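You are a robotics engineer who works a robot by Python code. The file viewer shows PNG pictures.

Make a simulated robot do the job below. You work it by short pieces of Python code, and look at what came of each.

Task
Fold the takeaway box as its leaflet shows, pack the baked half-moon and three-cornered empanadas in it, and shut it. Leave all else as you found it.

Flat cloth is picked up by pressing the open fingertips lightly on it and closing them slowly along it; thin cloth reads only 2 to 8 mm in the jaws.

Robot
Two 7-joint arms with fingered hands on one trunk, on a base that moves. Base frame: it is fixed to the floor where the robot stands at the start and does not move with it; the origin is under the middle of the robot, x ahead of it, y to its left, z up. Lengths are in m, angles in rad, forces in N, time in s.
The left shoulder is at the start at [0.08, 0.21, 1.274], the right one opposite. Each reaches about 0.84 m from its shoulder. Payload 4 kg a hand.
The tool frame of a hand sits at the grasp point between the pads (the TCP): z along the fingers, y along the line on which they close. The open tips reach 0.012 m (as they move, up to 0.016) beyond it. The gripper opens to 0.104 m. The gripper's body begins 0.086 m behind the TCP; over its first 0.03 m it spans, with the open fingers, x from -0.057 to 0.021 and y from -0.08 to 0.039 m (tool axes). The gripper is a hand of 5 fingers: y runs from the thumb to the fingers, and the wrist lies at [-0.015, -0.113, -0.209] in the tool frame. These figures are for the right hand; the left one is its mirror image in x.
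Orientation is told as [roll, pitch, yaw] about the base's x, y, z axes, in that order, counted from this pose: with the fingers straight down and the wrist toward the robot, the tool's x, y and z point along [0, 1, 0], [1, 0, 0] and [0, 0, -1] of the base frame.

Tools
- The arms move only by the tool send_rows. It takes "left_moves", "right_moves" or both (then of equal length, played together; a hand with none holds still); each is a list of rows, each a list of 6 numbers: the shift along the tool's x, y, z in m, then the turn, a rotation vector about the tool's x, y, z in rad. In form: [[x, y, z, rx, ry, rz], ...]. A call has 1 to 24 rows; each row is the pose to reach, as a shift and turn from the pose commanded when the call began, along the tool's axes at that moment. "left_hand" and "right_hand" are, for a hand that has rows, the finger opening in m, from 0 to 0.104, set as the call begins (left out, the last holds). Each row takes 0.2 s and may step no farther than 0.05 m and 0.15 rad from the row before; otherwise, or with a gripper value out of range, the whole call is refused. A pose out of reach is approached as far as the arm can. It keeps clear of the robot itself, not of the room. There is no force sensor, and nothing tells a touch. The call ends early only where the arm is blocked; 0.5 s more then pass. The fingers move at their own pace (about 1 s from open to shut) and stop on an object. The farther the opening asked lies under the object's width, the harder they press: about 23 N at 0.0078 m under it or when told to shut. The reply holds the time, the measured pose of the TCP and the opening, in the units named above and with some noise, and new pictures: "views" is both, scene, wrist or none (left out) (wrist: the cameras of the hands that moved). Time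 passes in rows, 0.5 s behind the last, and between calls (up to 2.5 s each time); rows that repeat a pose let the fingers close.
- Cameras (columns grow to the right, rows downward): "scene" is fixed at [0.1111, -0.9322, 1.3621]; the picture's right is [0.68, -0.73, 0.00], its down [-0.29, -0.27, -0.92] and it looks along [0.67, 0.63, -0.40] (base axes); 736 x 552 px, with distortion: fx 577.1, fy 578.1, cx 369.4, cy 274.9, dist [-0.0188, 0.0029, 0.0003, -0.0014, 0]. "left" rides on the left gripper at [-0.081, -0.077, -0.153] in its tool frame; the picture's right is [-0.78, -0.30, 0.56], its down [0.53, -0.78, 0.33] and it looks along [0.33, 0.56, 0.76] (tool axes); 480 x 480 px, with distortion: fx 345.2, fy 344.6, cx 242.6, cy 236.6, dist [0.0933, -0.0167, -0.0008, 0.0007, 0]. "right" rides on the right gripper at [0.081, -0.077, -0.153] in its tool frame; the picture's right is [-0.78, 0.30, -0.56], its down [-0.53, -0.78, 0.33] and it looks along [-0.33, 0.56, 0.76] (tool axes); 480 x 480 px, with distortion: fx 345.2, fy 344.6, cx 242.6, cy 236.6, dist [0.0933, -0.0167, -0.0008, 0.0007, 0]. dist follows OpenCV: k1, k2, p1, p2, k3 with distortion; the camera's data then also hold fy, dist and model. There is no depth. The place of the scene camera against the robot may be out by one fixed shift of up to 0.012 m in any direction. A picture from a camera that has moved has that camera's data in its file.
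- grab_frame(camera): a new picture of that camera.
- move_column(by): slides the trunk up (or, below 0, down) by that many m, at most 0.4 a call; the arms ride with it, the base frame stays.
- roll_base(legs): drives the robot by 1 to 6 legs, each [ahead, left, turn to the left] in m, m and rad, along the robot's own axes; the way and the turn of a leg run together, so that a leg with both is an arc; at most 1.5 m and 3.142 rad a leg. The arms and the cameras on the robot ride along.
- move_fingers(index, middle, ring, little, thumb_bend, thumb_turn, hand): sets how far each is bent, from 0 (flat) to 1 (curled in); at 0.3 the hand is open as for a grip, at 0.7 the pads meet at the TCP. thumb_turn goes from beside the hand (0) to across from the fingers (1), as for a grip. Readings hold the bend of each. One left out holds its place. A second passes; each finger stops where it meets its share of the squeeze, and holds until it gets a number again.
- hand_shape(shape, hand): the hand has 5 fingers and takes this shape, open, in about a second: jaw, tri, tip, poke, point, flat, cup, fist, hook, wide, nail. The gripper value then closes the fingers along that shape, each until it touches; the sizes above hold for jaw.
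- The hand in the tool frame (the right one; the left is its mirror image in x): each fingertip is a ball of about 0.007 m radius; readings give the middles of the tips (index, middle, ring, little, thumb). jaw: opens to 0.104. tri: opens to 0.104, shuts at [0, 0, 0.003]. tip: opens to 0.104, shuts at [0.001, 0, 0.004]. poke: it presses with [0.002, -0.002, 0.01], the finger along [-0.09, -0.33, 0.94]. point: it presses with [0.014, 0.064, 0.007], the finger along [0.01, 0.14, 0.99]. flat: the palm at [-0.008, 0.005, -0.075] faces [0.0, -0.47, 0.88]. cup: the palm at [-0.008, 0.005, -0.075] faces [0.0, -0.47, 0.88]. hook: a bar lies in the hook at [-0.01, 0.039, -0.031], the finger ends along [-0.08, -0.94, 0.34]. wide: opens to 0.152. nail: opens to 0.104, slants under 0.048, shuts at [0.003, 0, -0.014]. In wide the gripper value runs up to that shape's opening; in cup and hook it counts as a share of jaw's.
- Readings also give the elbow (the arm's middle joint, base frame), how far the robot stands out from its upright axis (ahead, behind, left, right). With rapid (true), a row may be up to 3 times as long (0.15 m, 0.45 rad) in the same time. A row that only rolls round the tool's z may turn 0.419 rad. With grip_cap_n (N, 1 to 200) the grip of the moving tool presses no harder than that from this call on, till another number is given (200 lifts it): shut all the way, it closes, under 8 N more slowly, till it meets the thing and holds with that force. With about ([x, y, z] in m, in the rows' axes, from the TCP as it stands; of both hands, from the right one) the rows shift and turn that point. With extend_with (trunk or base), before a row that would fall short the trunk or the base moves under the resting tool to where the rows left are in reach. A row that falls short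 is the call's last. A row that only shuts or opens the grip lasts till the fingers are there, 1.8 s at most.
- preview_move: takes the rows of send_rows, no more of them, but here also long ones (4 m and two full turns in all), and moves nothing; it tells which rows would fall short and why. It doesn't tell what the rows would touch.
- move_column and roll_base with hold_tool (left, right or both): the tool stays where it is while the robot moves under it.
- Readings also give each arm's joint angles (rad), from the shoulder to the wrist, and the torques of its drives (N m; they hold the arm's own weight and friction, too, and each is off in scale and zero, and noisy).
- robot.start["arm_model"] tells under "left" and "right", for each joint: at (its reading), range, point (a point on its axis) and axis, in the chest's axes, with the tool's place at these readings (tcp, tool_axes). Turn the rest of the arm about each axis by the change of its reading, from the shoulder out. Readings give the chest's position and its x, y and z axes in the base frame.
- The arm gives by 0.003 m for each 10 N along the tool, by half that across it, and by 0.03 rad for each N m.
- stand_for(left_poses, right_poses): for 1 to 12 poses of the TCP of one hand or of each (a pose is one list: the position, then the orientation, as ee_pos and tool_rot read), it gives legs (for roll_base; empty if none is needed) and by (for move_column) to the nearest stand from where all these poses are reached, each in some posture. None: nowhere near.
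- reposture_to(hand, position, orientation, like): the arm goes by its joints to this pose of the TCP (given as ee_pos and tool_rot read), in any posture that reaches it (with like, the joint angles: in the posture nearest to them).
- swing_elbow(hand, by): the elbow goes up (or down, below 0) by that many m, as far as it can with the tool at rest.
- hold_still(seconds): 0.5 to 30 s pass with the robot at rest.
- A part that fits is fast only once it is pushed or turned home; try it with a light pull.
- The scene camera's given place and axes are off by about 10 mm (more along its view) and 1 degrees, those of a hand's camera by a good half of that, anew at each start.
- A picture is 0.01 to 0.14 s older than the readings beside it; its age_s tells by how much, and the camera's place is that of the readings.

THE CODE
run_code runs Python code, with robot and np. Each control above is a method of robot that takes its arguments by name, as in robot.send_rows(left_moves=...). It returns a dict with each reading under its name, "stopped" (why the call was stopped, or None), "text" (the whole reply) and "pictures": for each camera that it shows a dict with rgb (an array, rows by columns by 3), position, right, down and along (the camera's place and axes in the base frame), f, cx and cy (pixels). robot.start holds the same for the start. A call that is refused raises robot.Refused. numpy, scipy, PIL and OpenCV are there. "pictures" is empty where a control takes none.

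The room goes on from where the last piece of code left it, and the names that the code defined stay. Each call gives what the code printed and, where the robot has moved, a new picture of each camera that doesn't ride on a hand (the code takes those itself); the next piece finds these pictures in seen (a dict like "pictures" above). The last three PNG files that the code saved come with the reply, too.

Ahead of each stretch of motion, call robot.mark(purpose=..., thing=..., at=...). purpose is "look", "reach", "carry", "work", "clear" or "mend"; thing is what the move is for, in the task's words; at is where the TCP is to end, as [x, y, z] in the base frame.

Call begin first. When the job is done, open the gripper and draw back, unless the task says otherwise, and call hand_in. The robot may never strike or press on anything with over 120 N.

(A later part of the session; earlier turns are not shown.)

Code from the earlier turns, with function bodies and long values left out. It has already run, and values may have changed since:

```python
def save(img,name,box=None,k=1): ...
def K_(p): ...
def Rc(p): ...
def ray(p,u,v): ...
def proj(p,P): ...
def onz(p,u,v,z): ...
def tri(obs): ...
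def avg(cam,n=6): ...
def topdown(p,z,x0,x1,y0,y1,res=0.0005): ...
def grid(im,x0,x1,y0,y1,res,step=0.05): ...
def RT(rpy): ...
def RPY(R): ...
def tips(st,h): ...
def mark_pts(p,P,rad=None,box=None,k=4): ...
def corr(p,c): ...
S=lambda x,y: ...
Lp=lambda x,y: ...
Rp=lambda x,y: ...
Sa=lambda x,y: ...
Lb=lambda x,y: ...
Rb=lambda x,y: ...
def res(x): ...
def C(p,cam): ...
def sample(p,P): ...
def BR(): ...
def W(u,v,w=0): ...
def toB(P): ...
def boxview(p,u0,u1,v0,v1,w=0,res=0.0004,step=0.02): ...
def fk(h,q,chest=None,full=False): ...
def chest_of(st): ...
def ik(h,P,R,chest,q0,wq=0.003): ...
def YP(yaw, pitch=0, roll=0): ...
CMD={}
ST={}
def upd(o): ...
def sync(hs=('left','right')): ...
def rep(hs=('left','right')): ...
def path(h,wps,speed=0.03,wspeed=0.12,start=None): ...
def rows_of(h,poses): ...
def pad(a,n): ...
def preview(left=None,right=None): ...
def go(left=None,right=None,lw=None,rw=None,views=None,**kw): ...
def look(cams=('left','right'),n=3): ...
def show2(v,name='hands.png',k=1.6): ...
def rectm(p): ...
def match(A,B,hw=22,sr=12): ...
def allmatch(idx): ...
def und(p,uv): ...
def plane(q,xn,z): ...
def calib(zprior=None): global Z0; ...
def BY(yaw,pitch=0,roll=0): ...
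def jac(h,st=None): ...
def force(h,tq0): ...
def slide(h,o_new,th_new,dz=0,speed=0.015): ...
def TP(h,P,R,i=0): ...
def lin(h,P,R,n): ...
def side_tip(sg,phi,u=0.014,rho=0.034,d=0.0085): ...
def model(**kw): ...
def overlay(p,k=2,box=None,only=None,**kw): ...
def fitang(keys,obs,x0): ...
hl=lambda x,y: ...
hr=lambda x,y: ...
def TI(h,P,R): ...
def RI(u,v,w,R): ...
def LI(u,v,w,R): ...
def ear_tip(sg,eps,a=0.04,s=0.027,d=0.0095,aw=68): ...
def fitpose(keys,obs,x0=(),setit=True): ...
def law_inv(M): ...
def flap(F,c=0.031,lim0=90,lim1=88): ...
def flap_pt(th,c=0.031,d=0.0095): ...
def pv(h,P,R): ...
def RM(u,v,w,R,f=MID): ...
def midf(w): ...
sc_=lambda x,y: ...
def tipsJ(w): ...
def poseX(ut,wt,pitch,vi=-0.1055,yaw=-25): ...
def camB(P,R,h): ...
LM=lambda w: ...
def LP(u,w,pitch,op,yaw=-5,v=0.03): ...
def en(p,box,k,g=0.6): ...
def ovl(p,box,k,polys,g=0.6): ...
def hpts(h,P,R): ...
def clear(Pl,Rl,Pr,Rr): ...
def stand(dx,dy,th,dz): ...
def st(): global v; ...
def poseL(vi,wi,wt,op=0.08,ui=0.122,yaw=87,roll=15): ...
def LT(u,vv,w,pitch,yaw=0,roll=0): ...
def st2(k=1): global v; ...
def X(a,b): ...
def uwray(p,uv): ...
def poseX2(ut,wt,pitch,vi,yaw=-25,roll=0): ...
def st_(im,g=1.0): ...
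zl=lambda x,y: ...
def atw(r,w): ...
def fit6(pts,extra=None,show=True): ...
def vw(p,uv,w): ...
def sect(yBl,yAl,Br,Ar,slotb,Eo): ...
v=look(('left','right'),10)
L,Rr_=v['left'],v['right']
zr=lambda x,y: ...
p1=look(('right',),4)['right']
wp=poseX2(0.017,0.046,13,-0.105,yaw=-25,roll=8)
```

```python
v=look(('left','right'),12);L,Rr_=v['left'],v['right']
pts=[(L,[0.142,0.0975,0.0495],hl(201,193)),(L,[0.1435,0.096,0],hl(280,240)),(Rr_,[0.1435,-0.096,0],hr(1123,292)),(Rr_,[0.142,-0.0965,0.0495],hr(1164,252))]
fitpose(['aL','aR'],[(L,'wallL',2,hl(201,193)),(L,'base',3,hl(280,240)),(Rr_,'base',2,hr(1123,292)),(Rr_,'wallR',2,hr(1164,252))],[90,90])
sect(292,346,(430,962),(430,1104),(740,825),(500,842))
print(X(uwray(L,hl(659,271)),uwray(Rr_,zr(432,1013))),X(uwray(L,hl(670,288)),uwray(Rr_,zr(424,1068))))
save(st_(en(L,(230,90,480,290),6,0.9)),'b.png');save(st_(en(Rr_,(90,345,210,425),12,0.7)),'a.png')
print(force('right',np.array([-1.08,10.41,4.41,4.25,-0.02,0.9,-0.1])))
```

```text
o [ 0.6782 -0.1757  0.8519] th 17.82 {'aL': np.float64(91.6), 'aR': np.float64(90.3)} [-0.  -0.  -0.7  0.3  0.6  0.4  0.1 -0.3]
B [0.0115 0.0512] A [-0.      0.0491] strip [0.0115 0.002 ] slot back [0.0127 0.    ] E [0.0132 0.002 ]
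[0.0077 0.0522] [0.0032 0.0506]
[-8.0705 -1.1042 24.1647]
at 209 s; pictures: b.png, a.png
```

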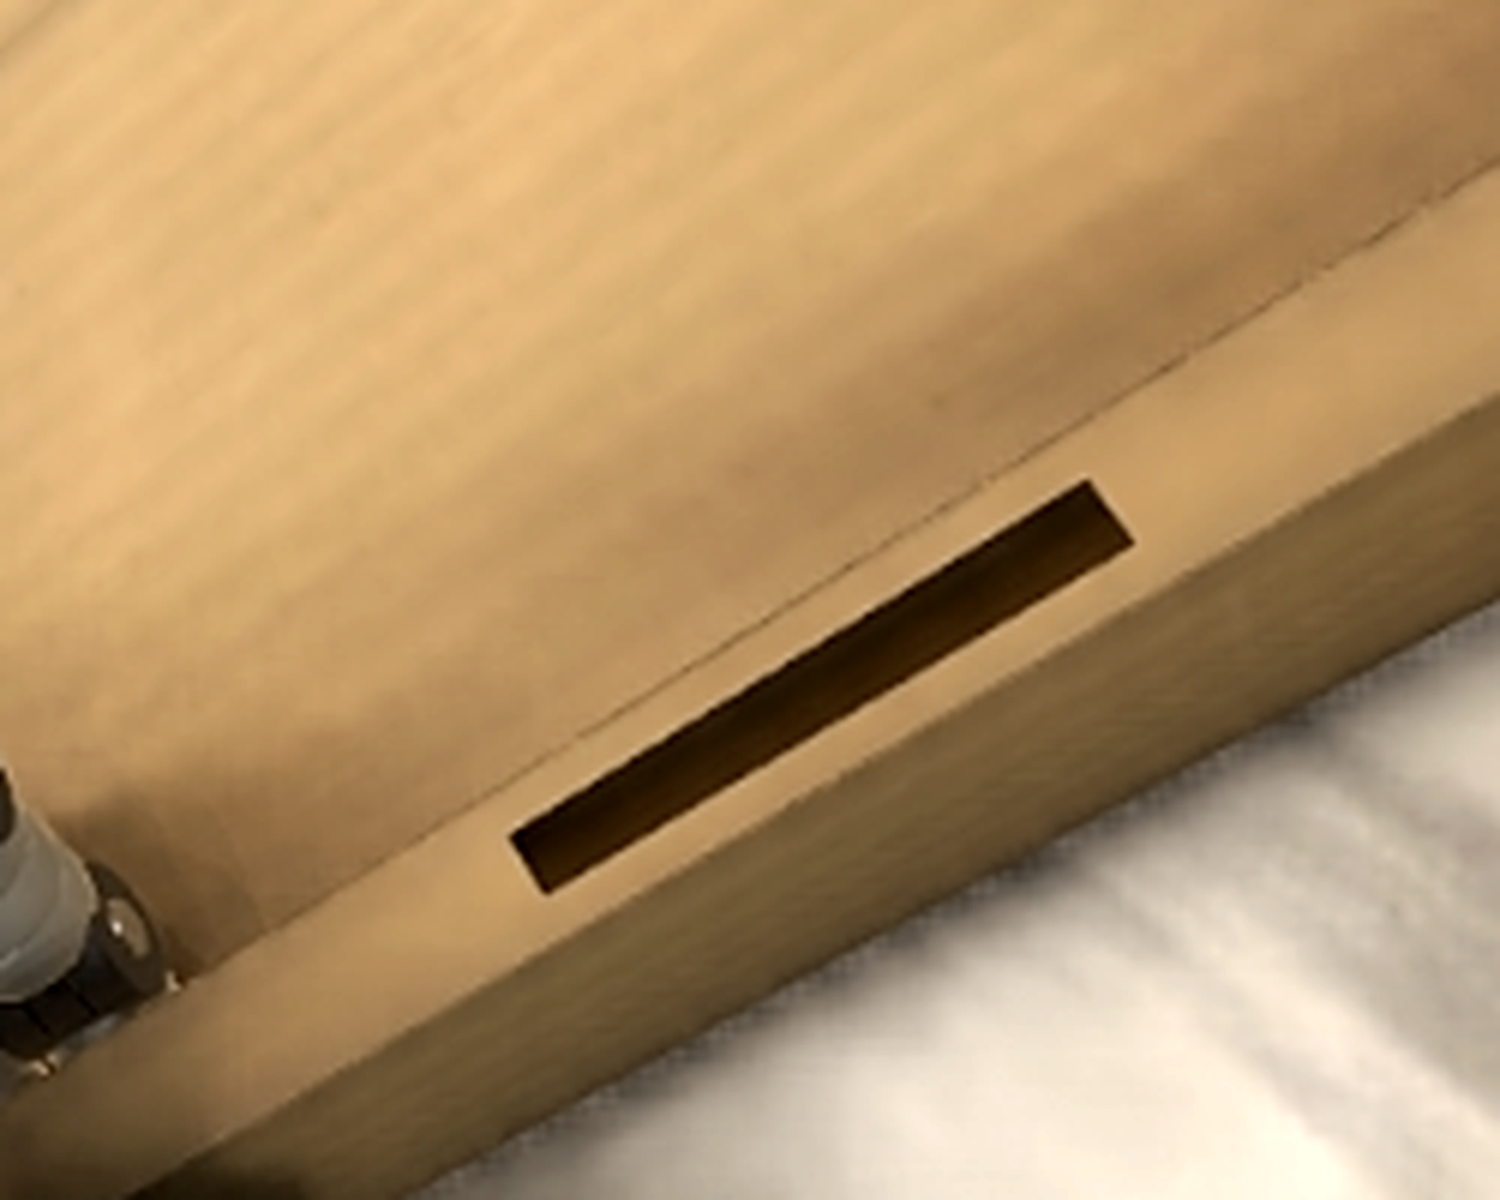

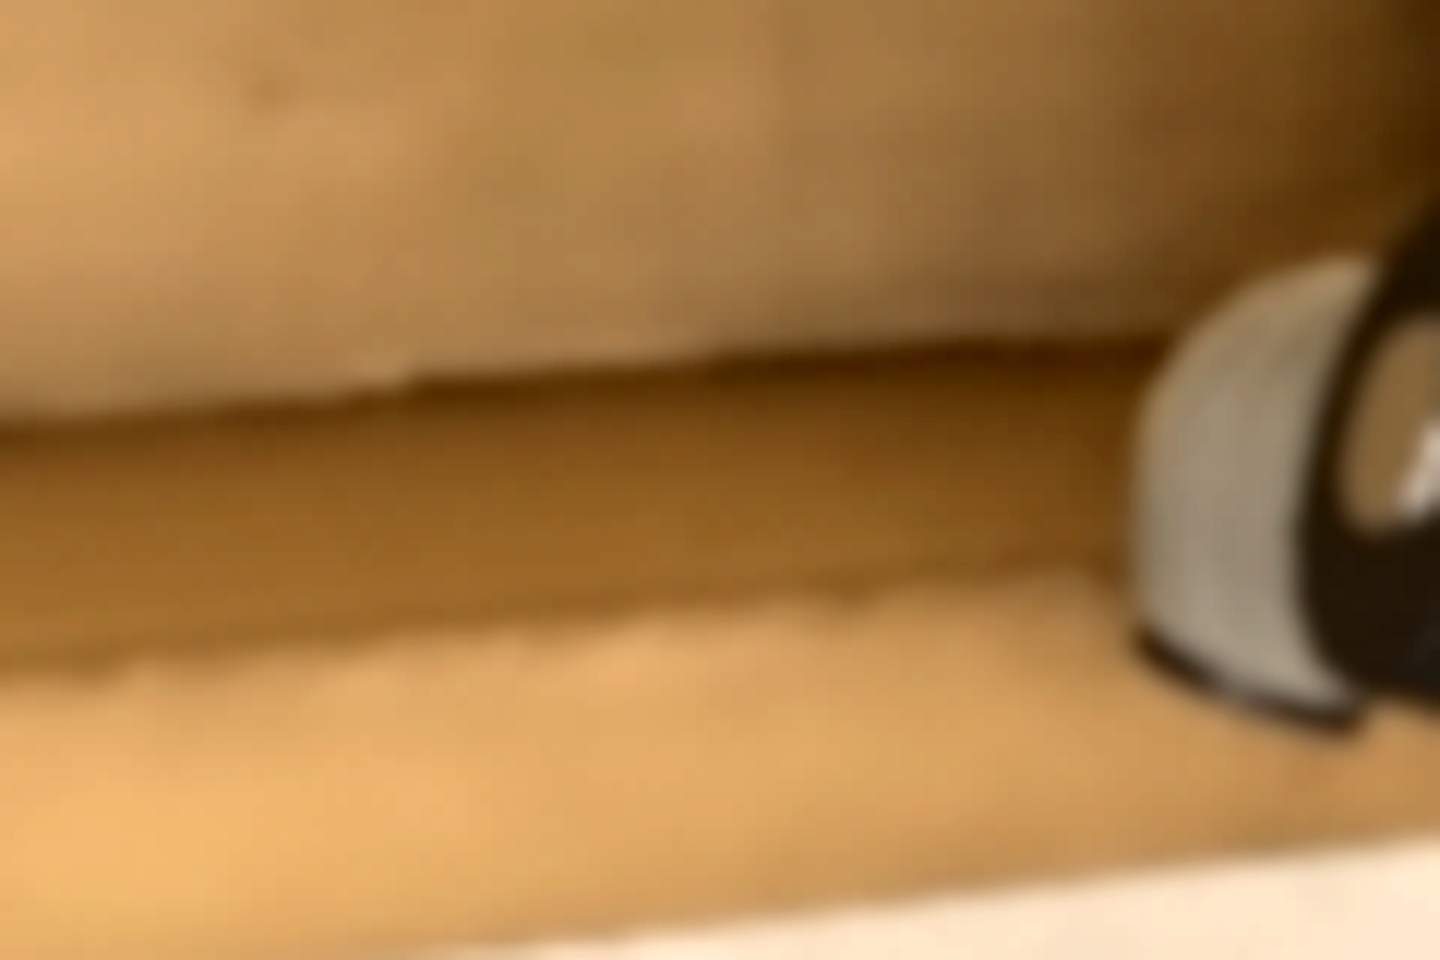

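```python
Pq,Rq=CMD['right'];Pq=Pq+BR()@np.array([-0.001,0,0.004])
P,R=CMD['left'];Pn=P+BR()@np.array([-0.003,0,0])
robot.mark(purpose='work',thing='box inner wall tabs',at=[float(x) for x in Pn])
o=go(right=path('right',[(Pq,Rq,0.0015)]),left=path('left',[(Pn,R,0.001)]));rep();st2(0);print(ST['left_fingertips'],ST['right_fingertips'][4])
save(st_(en(v['right'],(0,330,280,450),5,0.7)),'a.png')
```

```text
left pos [ 0.6592 -0.1052  0.8759] box [0.0034 0.0729 0.024 ] err mm [ 0.7 -0.7  1.6] rot err [-0.     0.     0.006] w 0.007 
   bend [0.66, 0.67, 0.33, 0.31, 0.75, 1.0] q [-0.051, 1.122, -1.658, 1.351, 0.684, -1.388, 1.592] tq [-1.71, 11.5, 5.14, 3.2, -0.12, 0.65, -0.11]
right pos [ 0.7607 -0.2433  0.9013] box [ 0.0578 -0.0896  0.0494] err mm [-3.   3.1  7.5] rot err [0.005 0.021 0.004] w 0.0796 
   bend [0.4, 0.39, 0.39, 0.4, 0.4, 0.99] q [1.072, 0.806, -1.403, 1.637, 0.585, -1.381, 0.904] tq [-0.68, 6.79, 1.25, -0.23, -1.16, 0.61, -0.15]
L [[0.0141, 0.0666, 0.0177], [0.0141, 0.0836, 0.018], [0.0571, 0.103, 0.0117], [0.0609, 0.1169, 0.0317], [-0.0082, 0.0697, 0.0208]]
R [[0.1011, -0.1022, 0.0344], [0.0932, -0.1178, 0.0326], [0.0887, -0.1334, 0.0338], [0.0815, -0.1498, 0.0456], [0.0172, -0.0696, 0.0568]]
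[[-0.0065, 0.0116, 0.0042], [0.0105, 0.0118, 0.0038], [0.029, 0.0556, 0.0017], [0.0429, 0.0557, -0.0187], [-0.003, -0.0109, 0.0054]] [0.0002, -0.0457, 0.004]
at 210 s; pictures: scene, hands.png, a.png
```

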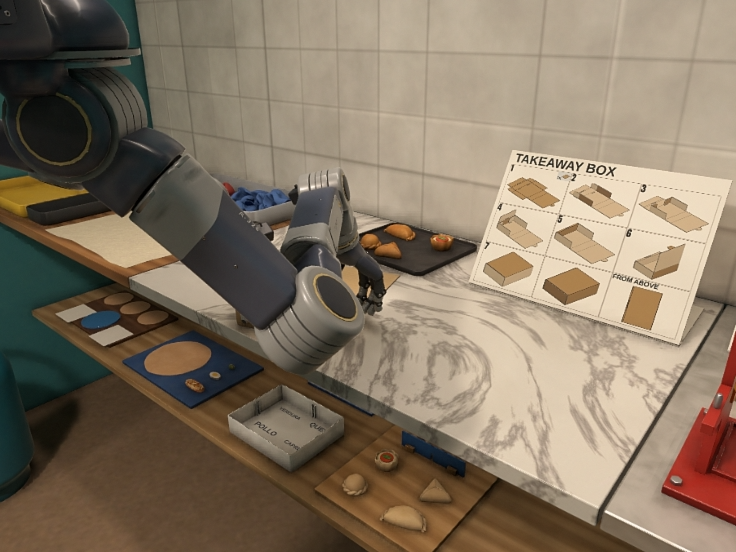

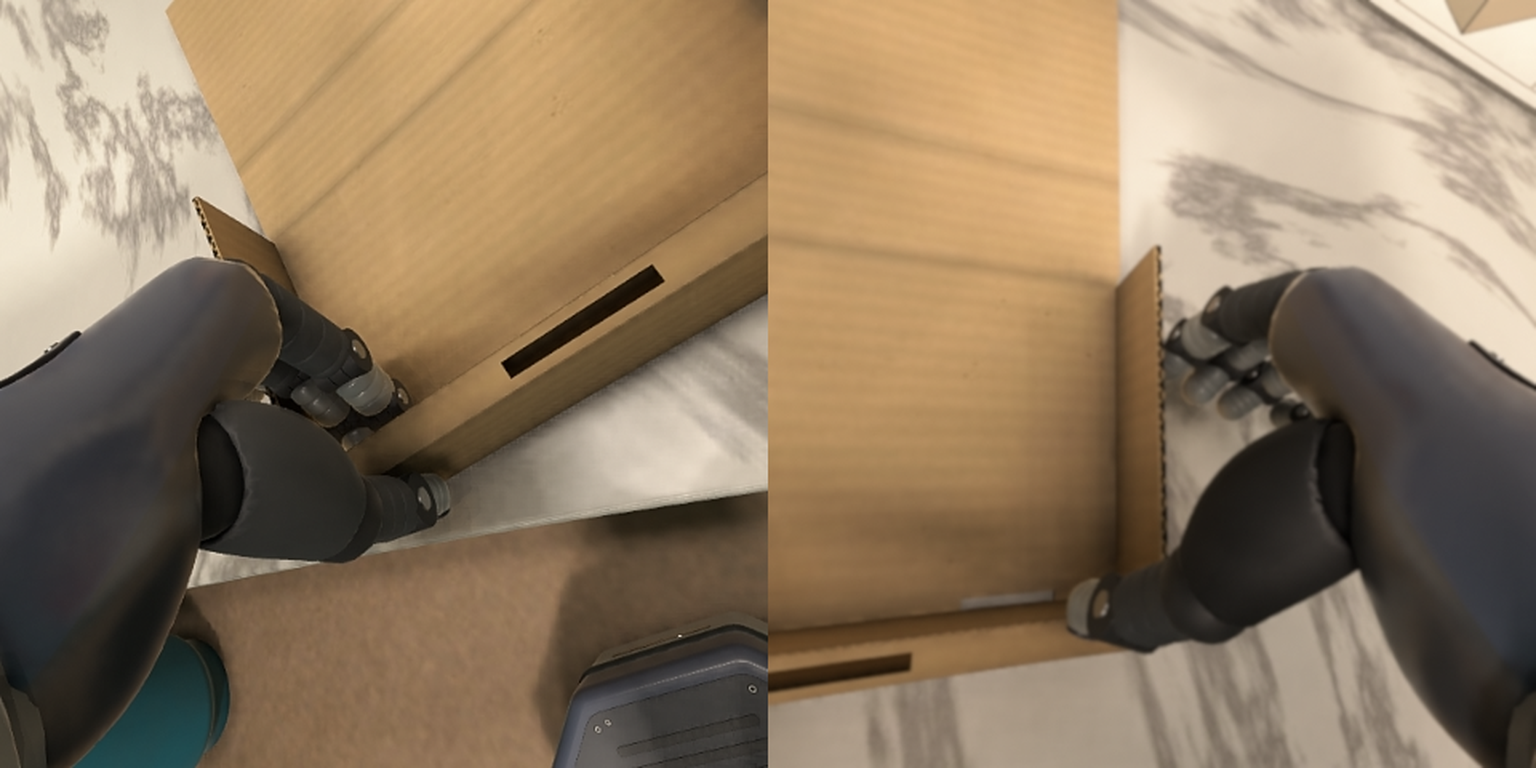

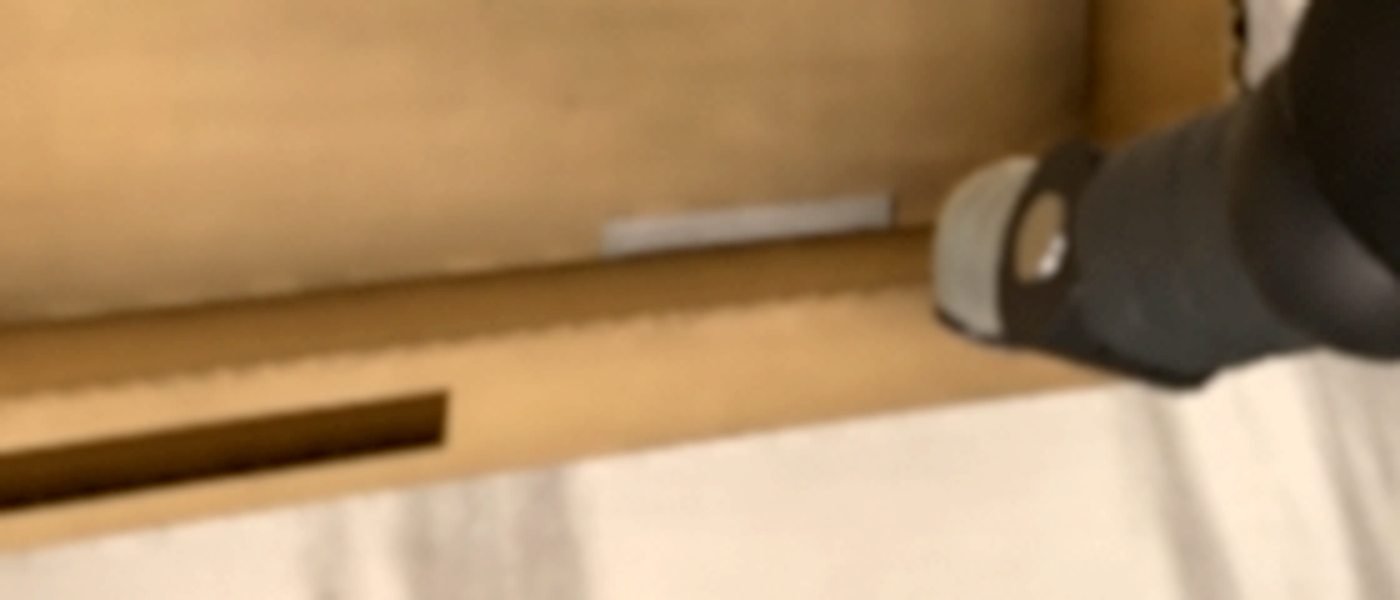

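```python
L,Rr_=v['left'],v['right'];zr=lambda x,y:(0+x/5-.5,330+y/5-.5)
fitpose(['aL','aR'],[(L,'wallL',2,hl(196,199)),(L,'base',3,hl(274,245)),(Rr_,'base',2,hr(1118,289)),(Rr_,'wallR',2,hr(1158,246))],[90,90])
sect(283,336,(446,346),(446,484),(740,208),(500,266));print(X(uwray(L,hl(654,264)),uwray(Rr_,zr(450,389))),X(uwray(L,hl(665,280)),uwray(Rr_,zr(444,444))))
print(toB(tips(ST,'right')[4]))
Pq,Rq=CMD['right'];Pq=Pq+BR()@np.array([-0.001,0,-0.009])
robot.mark(purpose='work',thing='box inner wall tabs',at=[float(x) for x in Pq])
o=go(right=path('right',[(Pq,Rq,0.003)]));rep();st2(0);print(ST['left_fingertips'],ST['right_fingertips'][4])
save(st_(en(v['right'],(0,330,280,450),5,0.7)),'a.png')
```

```text
o [ 0.6776 -0.1794  0.8519] th 19.61 {'aL': np.float64(91.4), 'aR': np.float64(89.7)} [-0.2 -0.2  0.5  0.1 -0.3 -0.6 -0.1  0.5]
B [0.0128 0.0497] A [0.0015 0.0482] strip [0.0113 0.0014] slot back [0.0139 0.    ] E [0.0108 0.002 ]
[0.0092 0.0493] [0.0047 0.0482]
[ 0.0168 -0.0668  0.0568]
left pos [ 0.659  -0.1051  0.8758] box [0.0074 0.0762 0.0239] err mm [ 0.5 -0.6  1.5] rot err [-0.001  0.002  0.007] w 0.0068 
   bend [0.67, 0.67, 0.33, 0.31, 0.75, 1.0] q [-0.051, 1.122, -1.658, 1.349, 0.684, -1.389, 1.592] tq [-2.08, 11.77, 5.0, 3.06, -0.23, 0.66, -0.13]
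right pos [ 0.7632 -0.2438  0.8997] box [ 0.059  -0.0894  0.0478] err mm [ 0.4  2.9 14.9] rot err [0.009 0.025 0.004] w 0.0771 
   bend [0.4, 0.39, 0.39, 0.4, 0.41, 0.98] q [1.066, 0.806, -1.396, 1.62, 0.593, -1.374, 0.895] tq [-1.32, 3.78, -1.86, -2.51, -0.46, -0.66, -0.45]
L [[0.0171, 0.07, 0.018], [0.0179, 0.0865, 0.0172], [0.0612, 0.1032, 0.0112], [0.0661, 0.1185, 0.0315], [-0.0044, 0.0734, 0.0207]]
R [[0.1007, -0.1053, 0.0332], [0.0934, -0.1187, 0.0308], [0.0884, -0.1341, 0.0319], [0.0807, -0.1503, 0.0437], [0.016, -0.0674, 0.0567]]
[[-0.0061, 0.0107, 0.0039], [0.0104, 0.0115, 0.0046], [0.0276, 0.055, 0.0021], [0.0429, 0.0557, -0.0187], [-0.003, -0.0109, 0.0054]] [-0.0005, -0.049, 0.0034]
at 211 s; pictures: scene, hands.png, a.png
```

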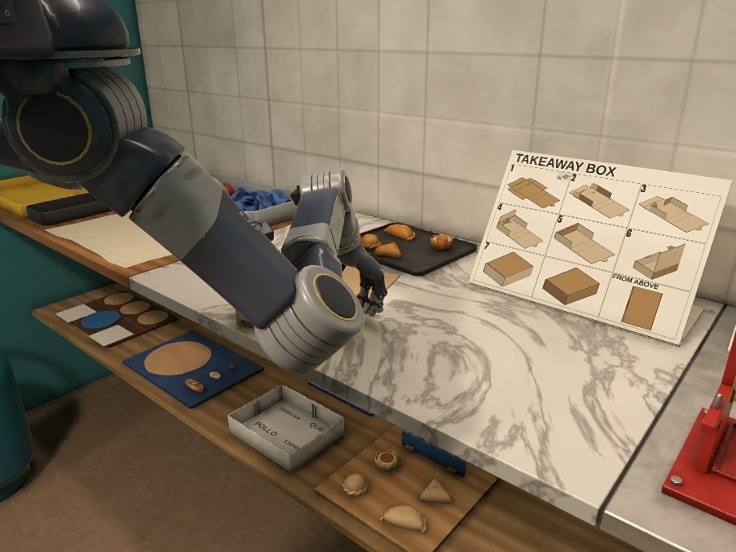

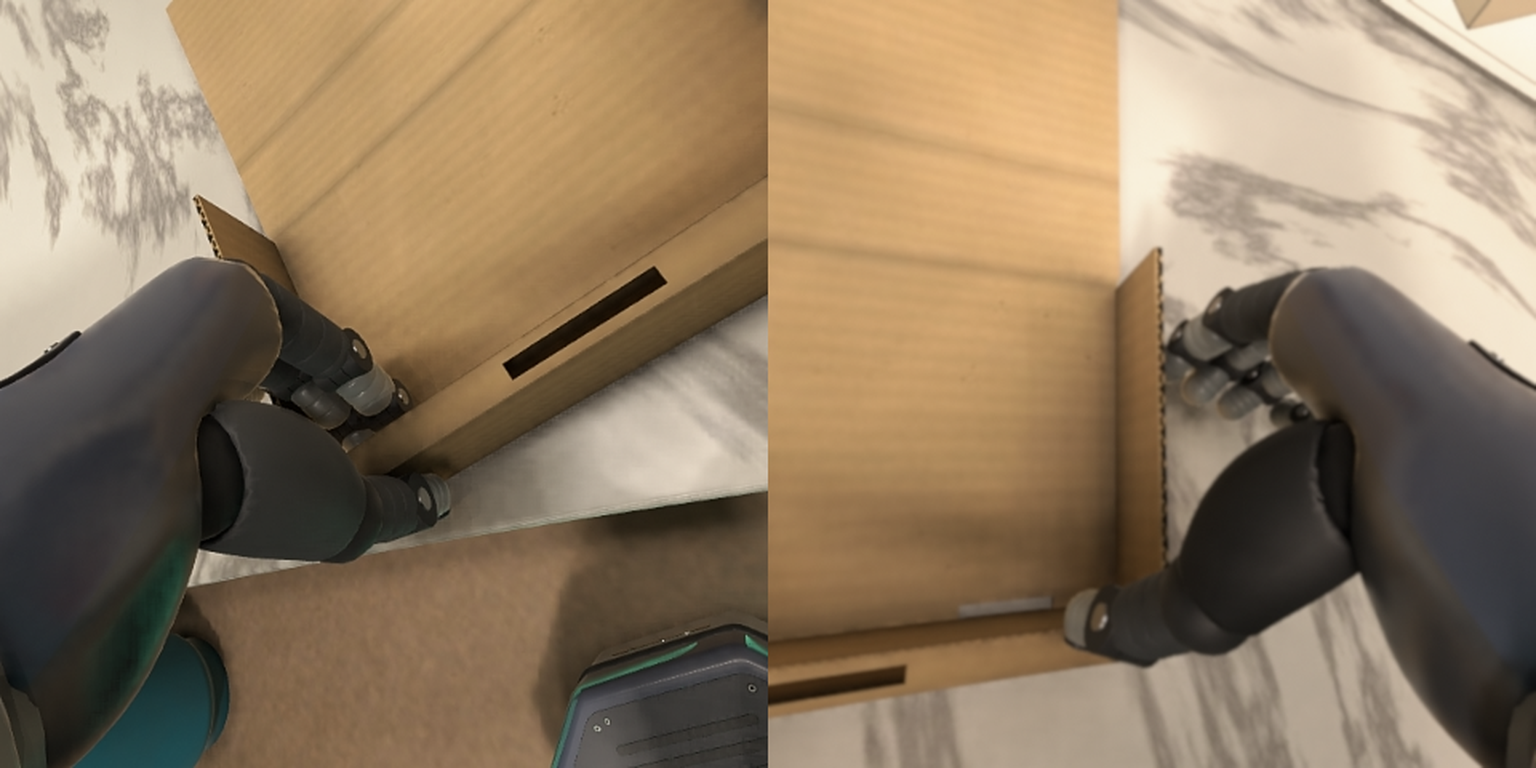

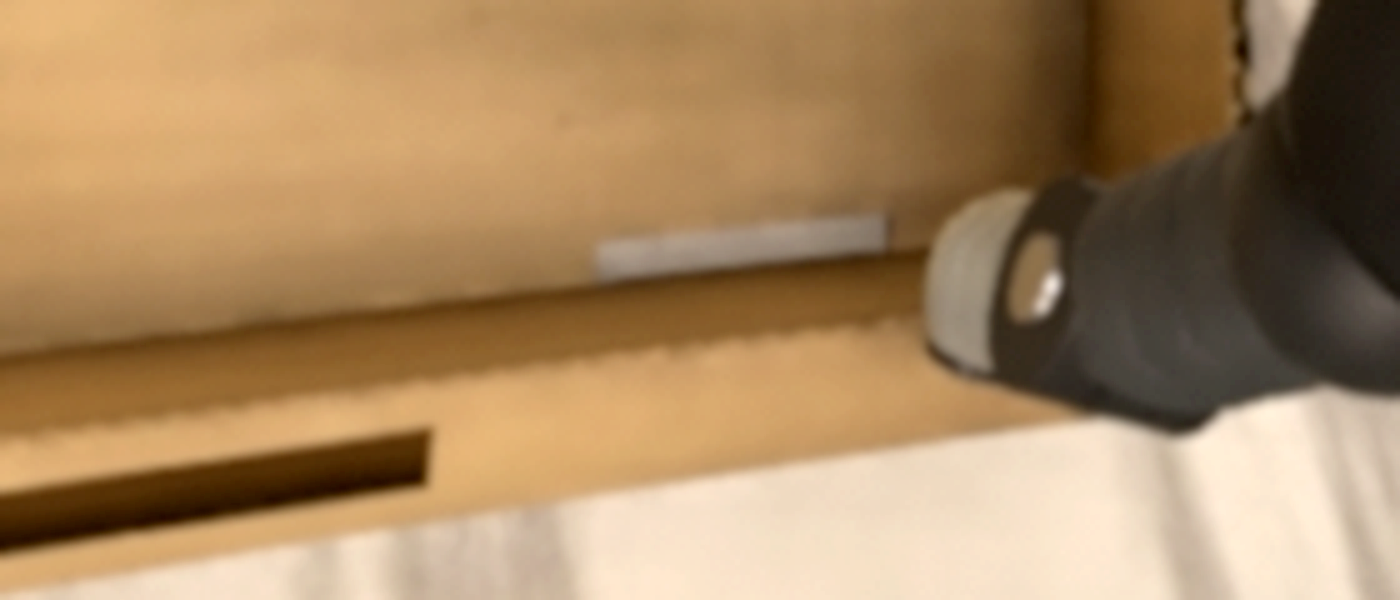

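```python
wp=poseX2(0.012,0.066,20,-0.106,yaw=-27,roll=8)
robot.mark(purpose='clear',thing='box inner wall tabs',at=[float(x) for x in wp[0]])
o=go(right=path('right',[wp+(0.006,)]));rep();st2(0);print(ST['left_fingertips'],ST['right_fingertips'][4])
save(st_(en(v['right'],(0,310,280,430),5,0.7)),'a.png')
```

```text
left pos [ 0.659  -0.1053  0.8759] box [0.0073 0.0761 0.024 ] err mm [ 0.5 -0.8  1.6] rot err [-0.003  0.002  0.003] w 0.0063 
   bend [0.68, 0.68, 0.33, 0.31, 0.75, 1.0] q [-0.051, 1.122, -1.656, 1.356, 0.684, -1.391, 1.595] tq [-1.01, 11.69, 4.66, 2.23, -0.59, 0.42, -0.08]
right pos [ 0.7559 -0.2482  0.9054] box [ 0.0506 -0.0911  0.0535] err mm [-1.5  0.7  1.2] rot err [-0.002 -0.005  0.002] w 0.0817 
   bend [0.39, 0.39, 0.39, 0.4, 0.39, 0.99] q [1.035, 0.841, -1.349, 1.59, 0.689, -1.454, 0.869] tq [-1.14, 9.4, 4.12, 5.0, 0.08, 0.84, -0.05]
L [[0.0154, 0.0702, 0.0179], [0.0159, 0.0868, 0.018], [0.0613, 0.1028, 0.0112], [0.0662, 0.1181, 0.0315], [-0.0045, 0.0732, 0.0208]]
R [[0.0924, -0.1042, 0.0346], [0.0835, -0.1195, 0.0326], [0.0787, -0.135, 0.0336], [0.0721, -0.1517, 0.0454], [0.0094, -0.0705, 0.0665]]
[[-0.0057, 0.0092, 0.0044], [0.0109, 0.0094, 0.0042], [0.0276, 0.055, 0.0021], [0.0429, 0.0557, -0.0187], [-0.003, -0.0109, 0.0054]] [-0.0008, -0.0477, 0.0032]
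at 212 s; pictures: scene, hands.png, a.png
```

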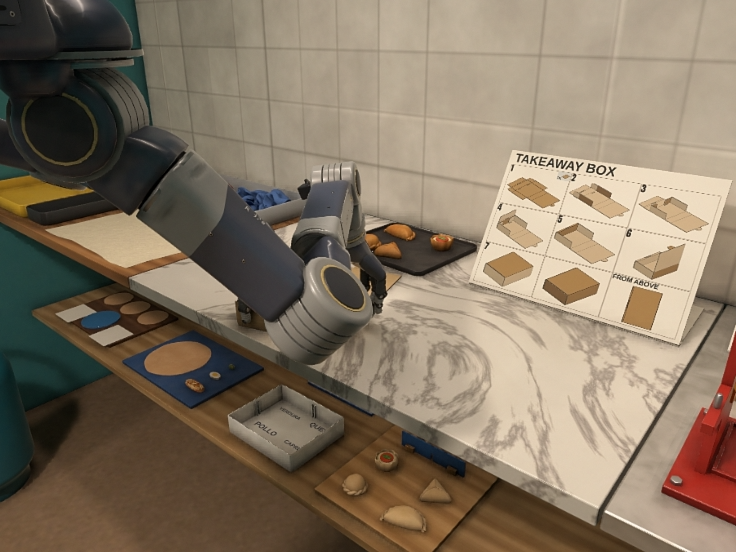

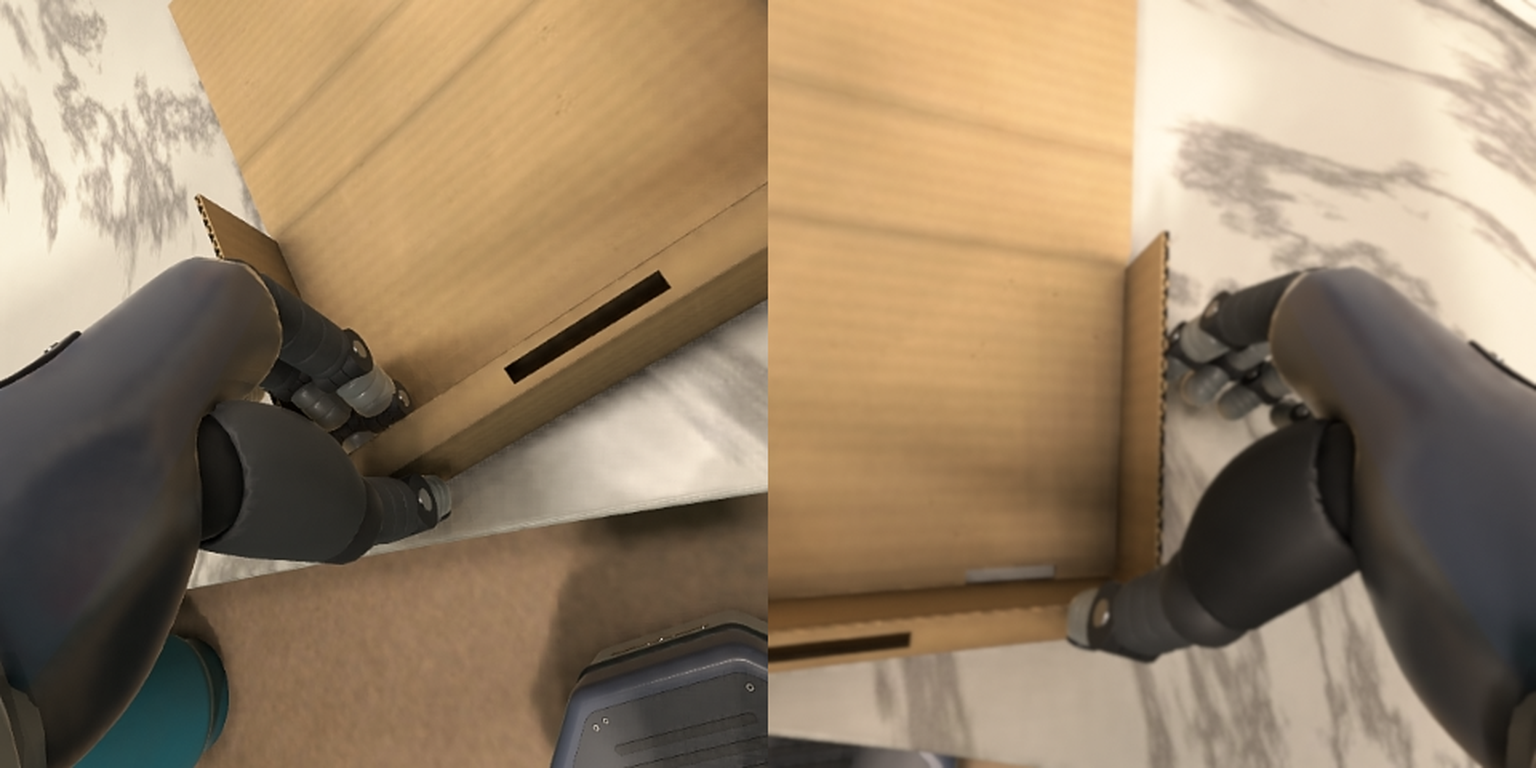

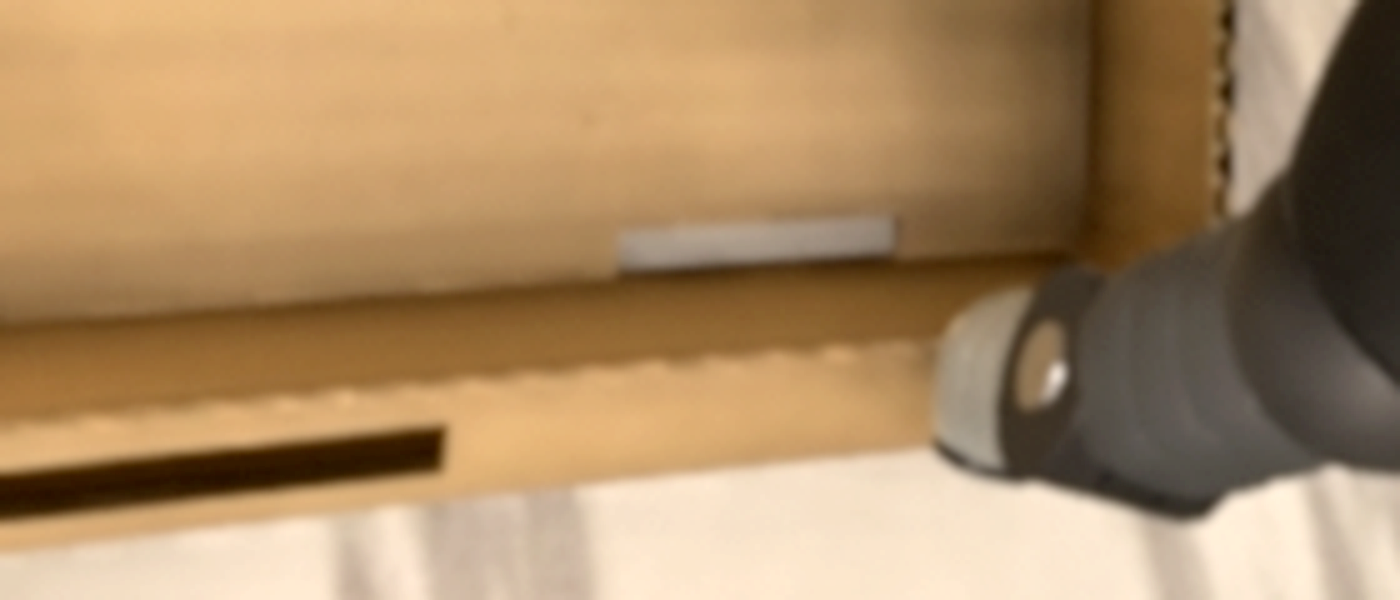

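```python
v=look(('left','right'),12);L,Rr_=v['left'],v['right'];zr=lambda x,y:(0+x/5-.5,310+y/5-.5)
fitpose(['aL','aR'],[(L,'wallL',2,hl(198,196)),(L,'base',3,hl(277,243)),(Rr_,'base',2,hr(1127,270)),(Rr_,'wallR',2,hr(1167,232))],[90,90])
sect(292,343,(444,381),(444,506),(760,224),(500,284));print(X(uwray(L,hl(660,270)),uwray(Rr_,zr(447,425))),X(uwray(L,hl(671,286)),uwray(Rr_,zr(443,470))))
save(st_(en(L,(230,90,480,290),6,0.9)),'b.png');save(st_(en(Rr_,(90,330,210,410),12,0.7)),'a.png')
```

```text
o [ 0.6761 -0.1796  0.8519] th 18.39 {'aL': np.float64(92.2), 'aR': np.float64(89.5)} [-0.  -0.  -0.7  0.4  0.8 -0.8 -0.1  0.6]
B [0.0118 0.0534] A [0.0009 0.0525] strip [0.0109 0.0008] slot back [0.0132 0.    ] E [0.0085 0.002 ]
[0.0082 0.054 ] [0.004  0.0525]
at 212 s; pictures: b.png, a.png
```

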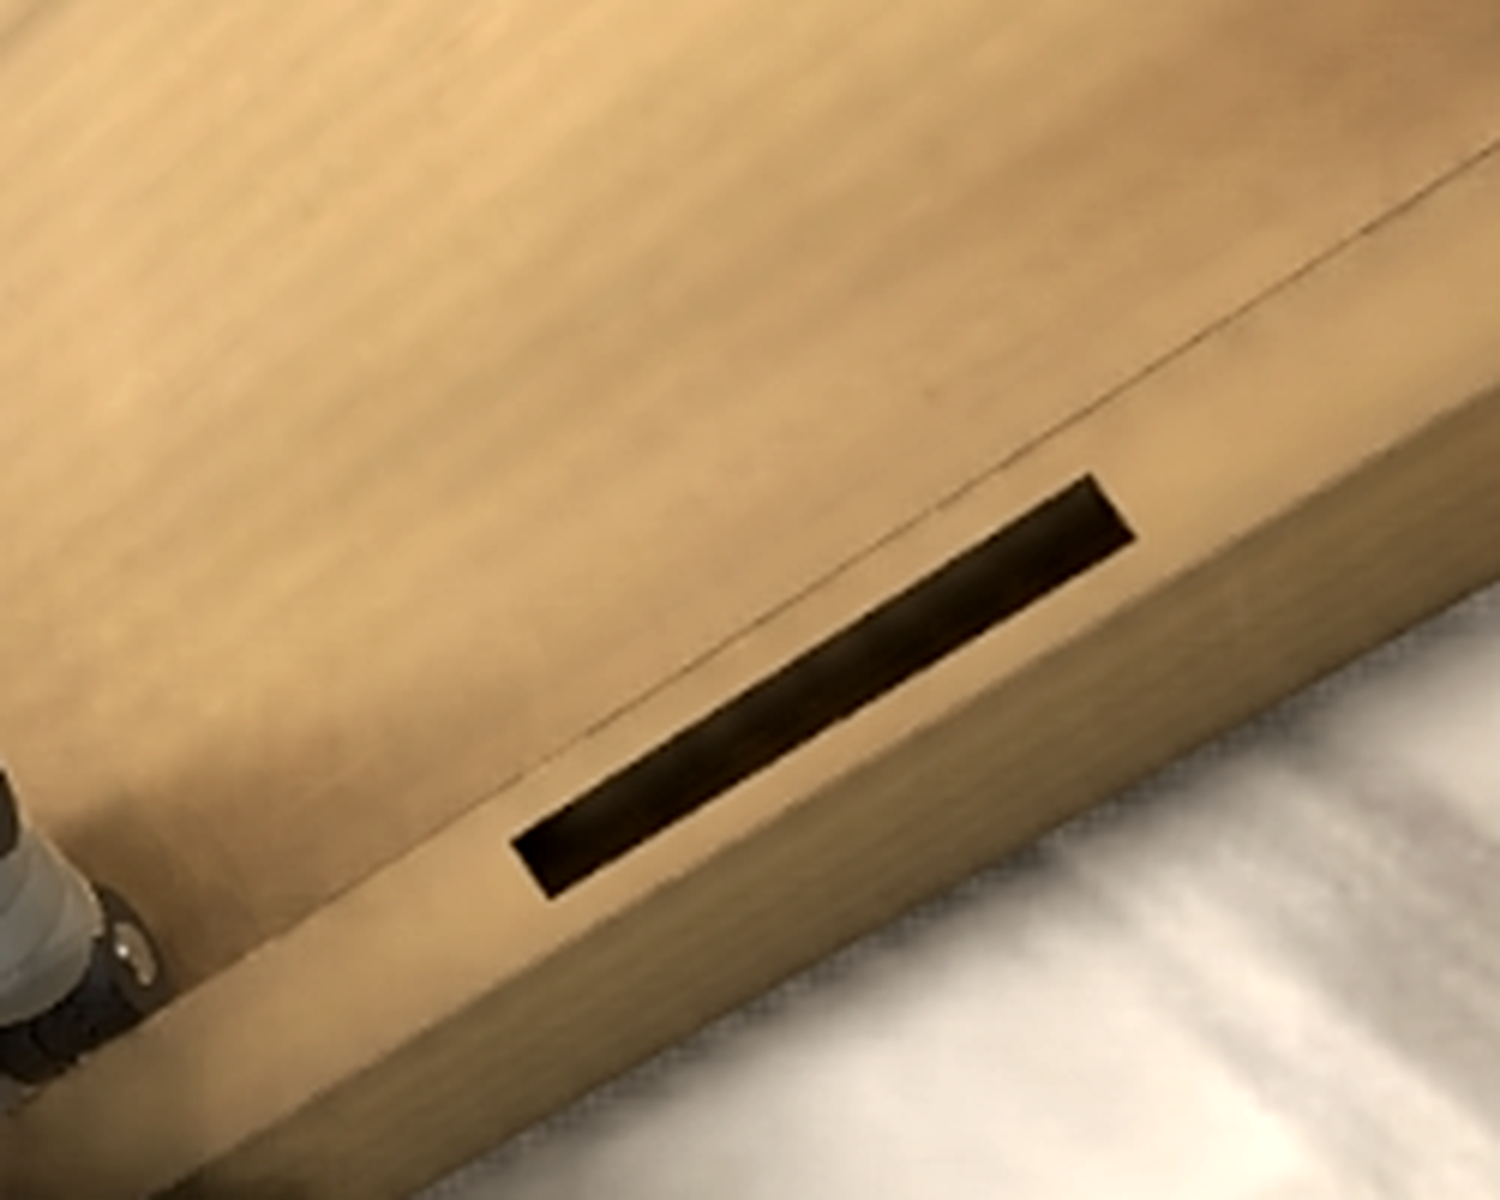

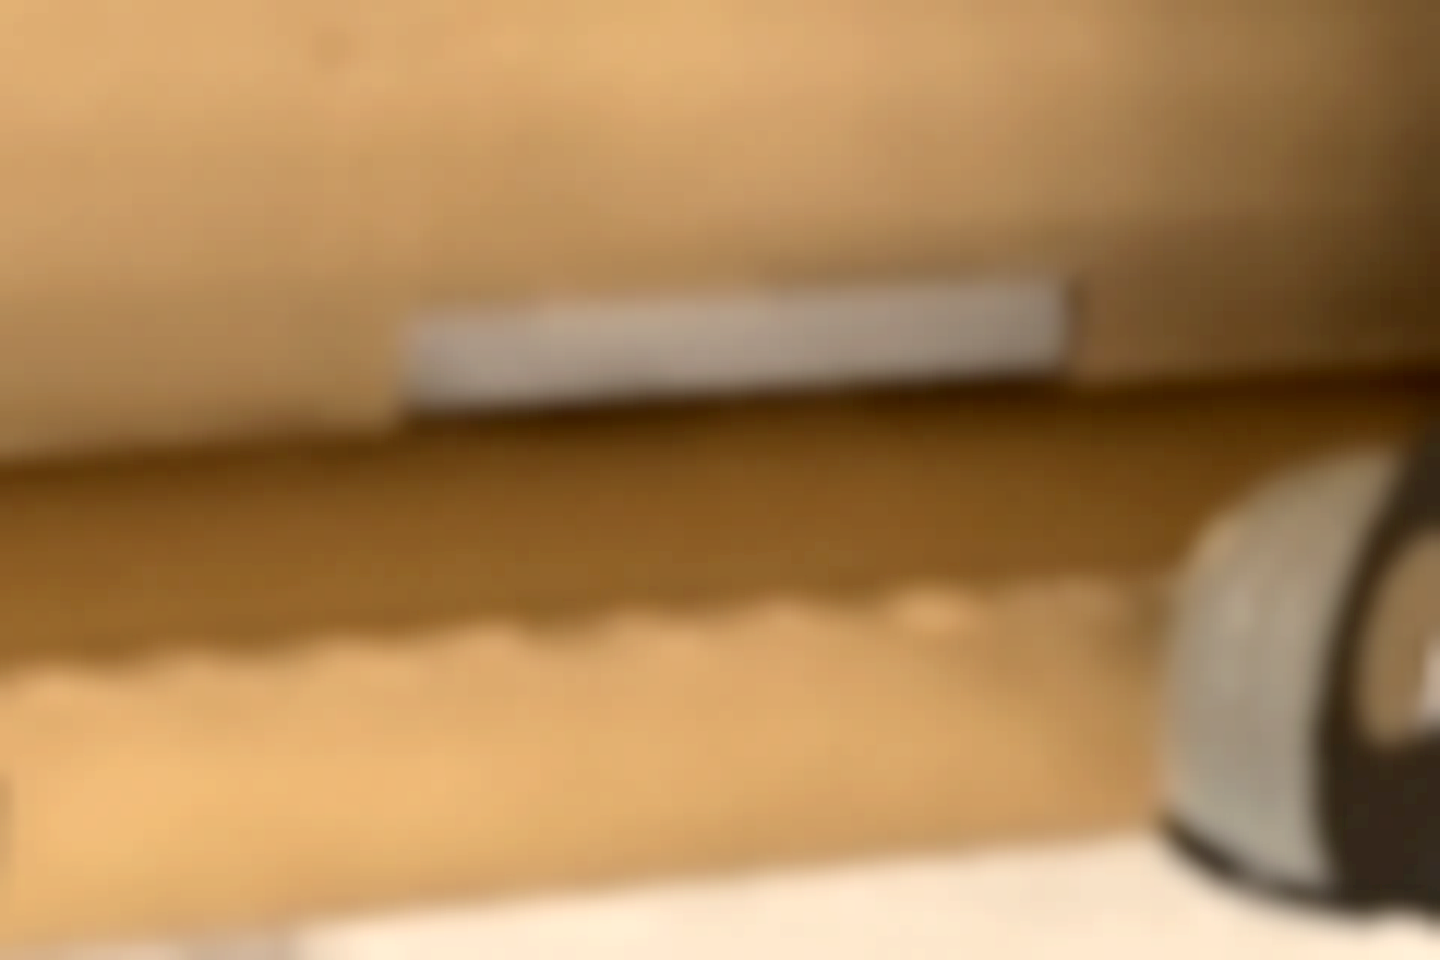

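```python
robot.mark(purpose='clear',thing='box inner wall',at=[float(x) for x in CMD['left'][0]])
upd(robot.move_fingers(hand='left',index=0.56,middle=0.56));rep();st2(0);print(ST['left_fingertips'])
save(st_(en(v['right'],(0,310,280,430),5,0.7)),'a.png')
```

```text
left pos [ 0.6588 -0.105   0.8755] box [0.0072 0.0763 0.0236] err mm [ 0.3 -0.5  1.2] rot err [-0.001  0.001  0.003] w 0.0181 
   bend [0.55, 0.52, 0.32, 0.31, 0.77, 1.0] q [-0.049, 1.122, -1.658, 1.356, 0.684, -1.391, 1.593] tq [-1.3, 12.81, 5.29, 2.28, -0.78, 0.66, 0.02]
right pos [ 0.7567 -0.2476  0.9042] box [ 0.0551 -0.09    0.0523] err mm [-0.7  1.3 -0. ] rot err [-0.    -0.004 -0.001] w 0.0799 
   bend [0.39, 0.39, 0.39, 0.4, 0.38, 0.99] q [1.037, 0.84, -1.351, 1.592, 0.686, -1.452, 0.869] tq [-1.26, 9.32, 3.88, 5.04, 0.42, 0.63, -0.09]
L [[0.0338, 0.0693, 0.015], [0.0371, 0.0871, 0.0148], [0.0611, 0.104, 0.0122], [0.0651, 0.1195, 0.0312], [0.0019, 0.0747, 0.0211]]
R [[0.0966, -0.1029, 0.0339], [0.0885, -0.1178, 0.0314], [0.0839, -0.1333, 0.0323], [0.0776, -0.1502, 0.0441], [0.0135, -0.0702, 0.0653]]
[[-0.0071, 0.0278, 0.0033], [0.0107, 0.0311, 0.0029], [0.0274, 0.0553, 0.0008], [0.0429, 0.0557, -0.0187], [-0.0015, -0.0047, 0.0035]]
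at 214 s; pictures: scene, hands.png, a.png
```

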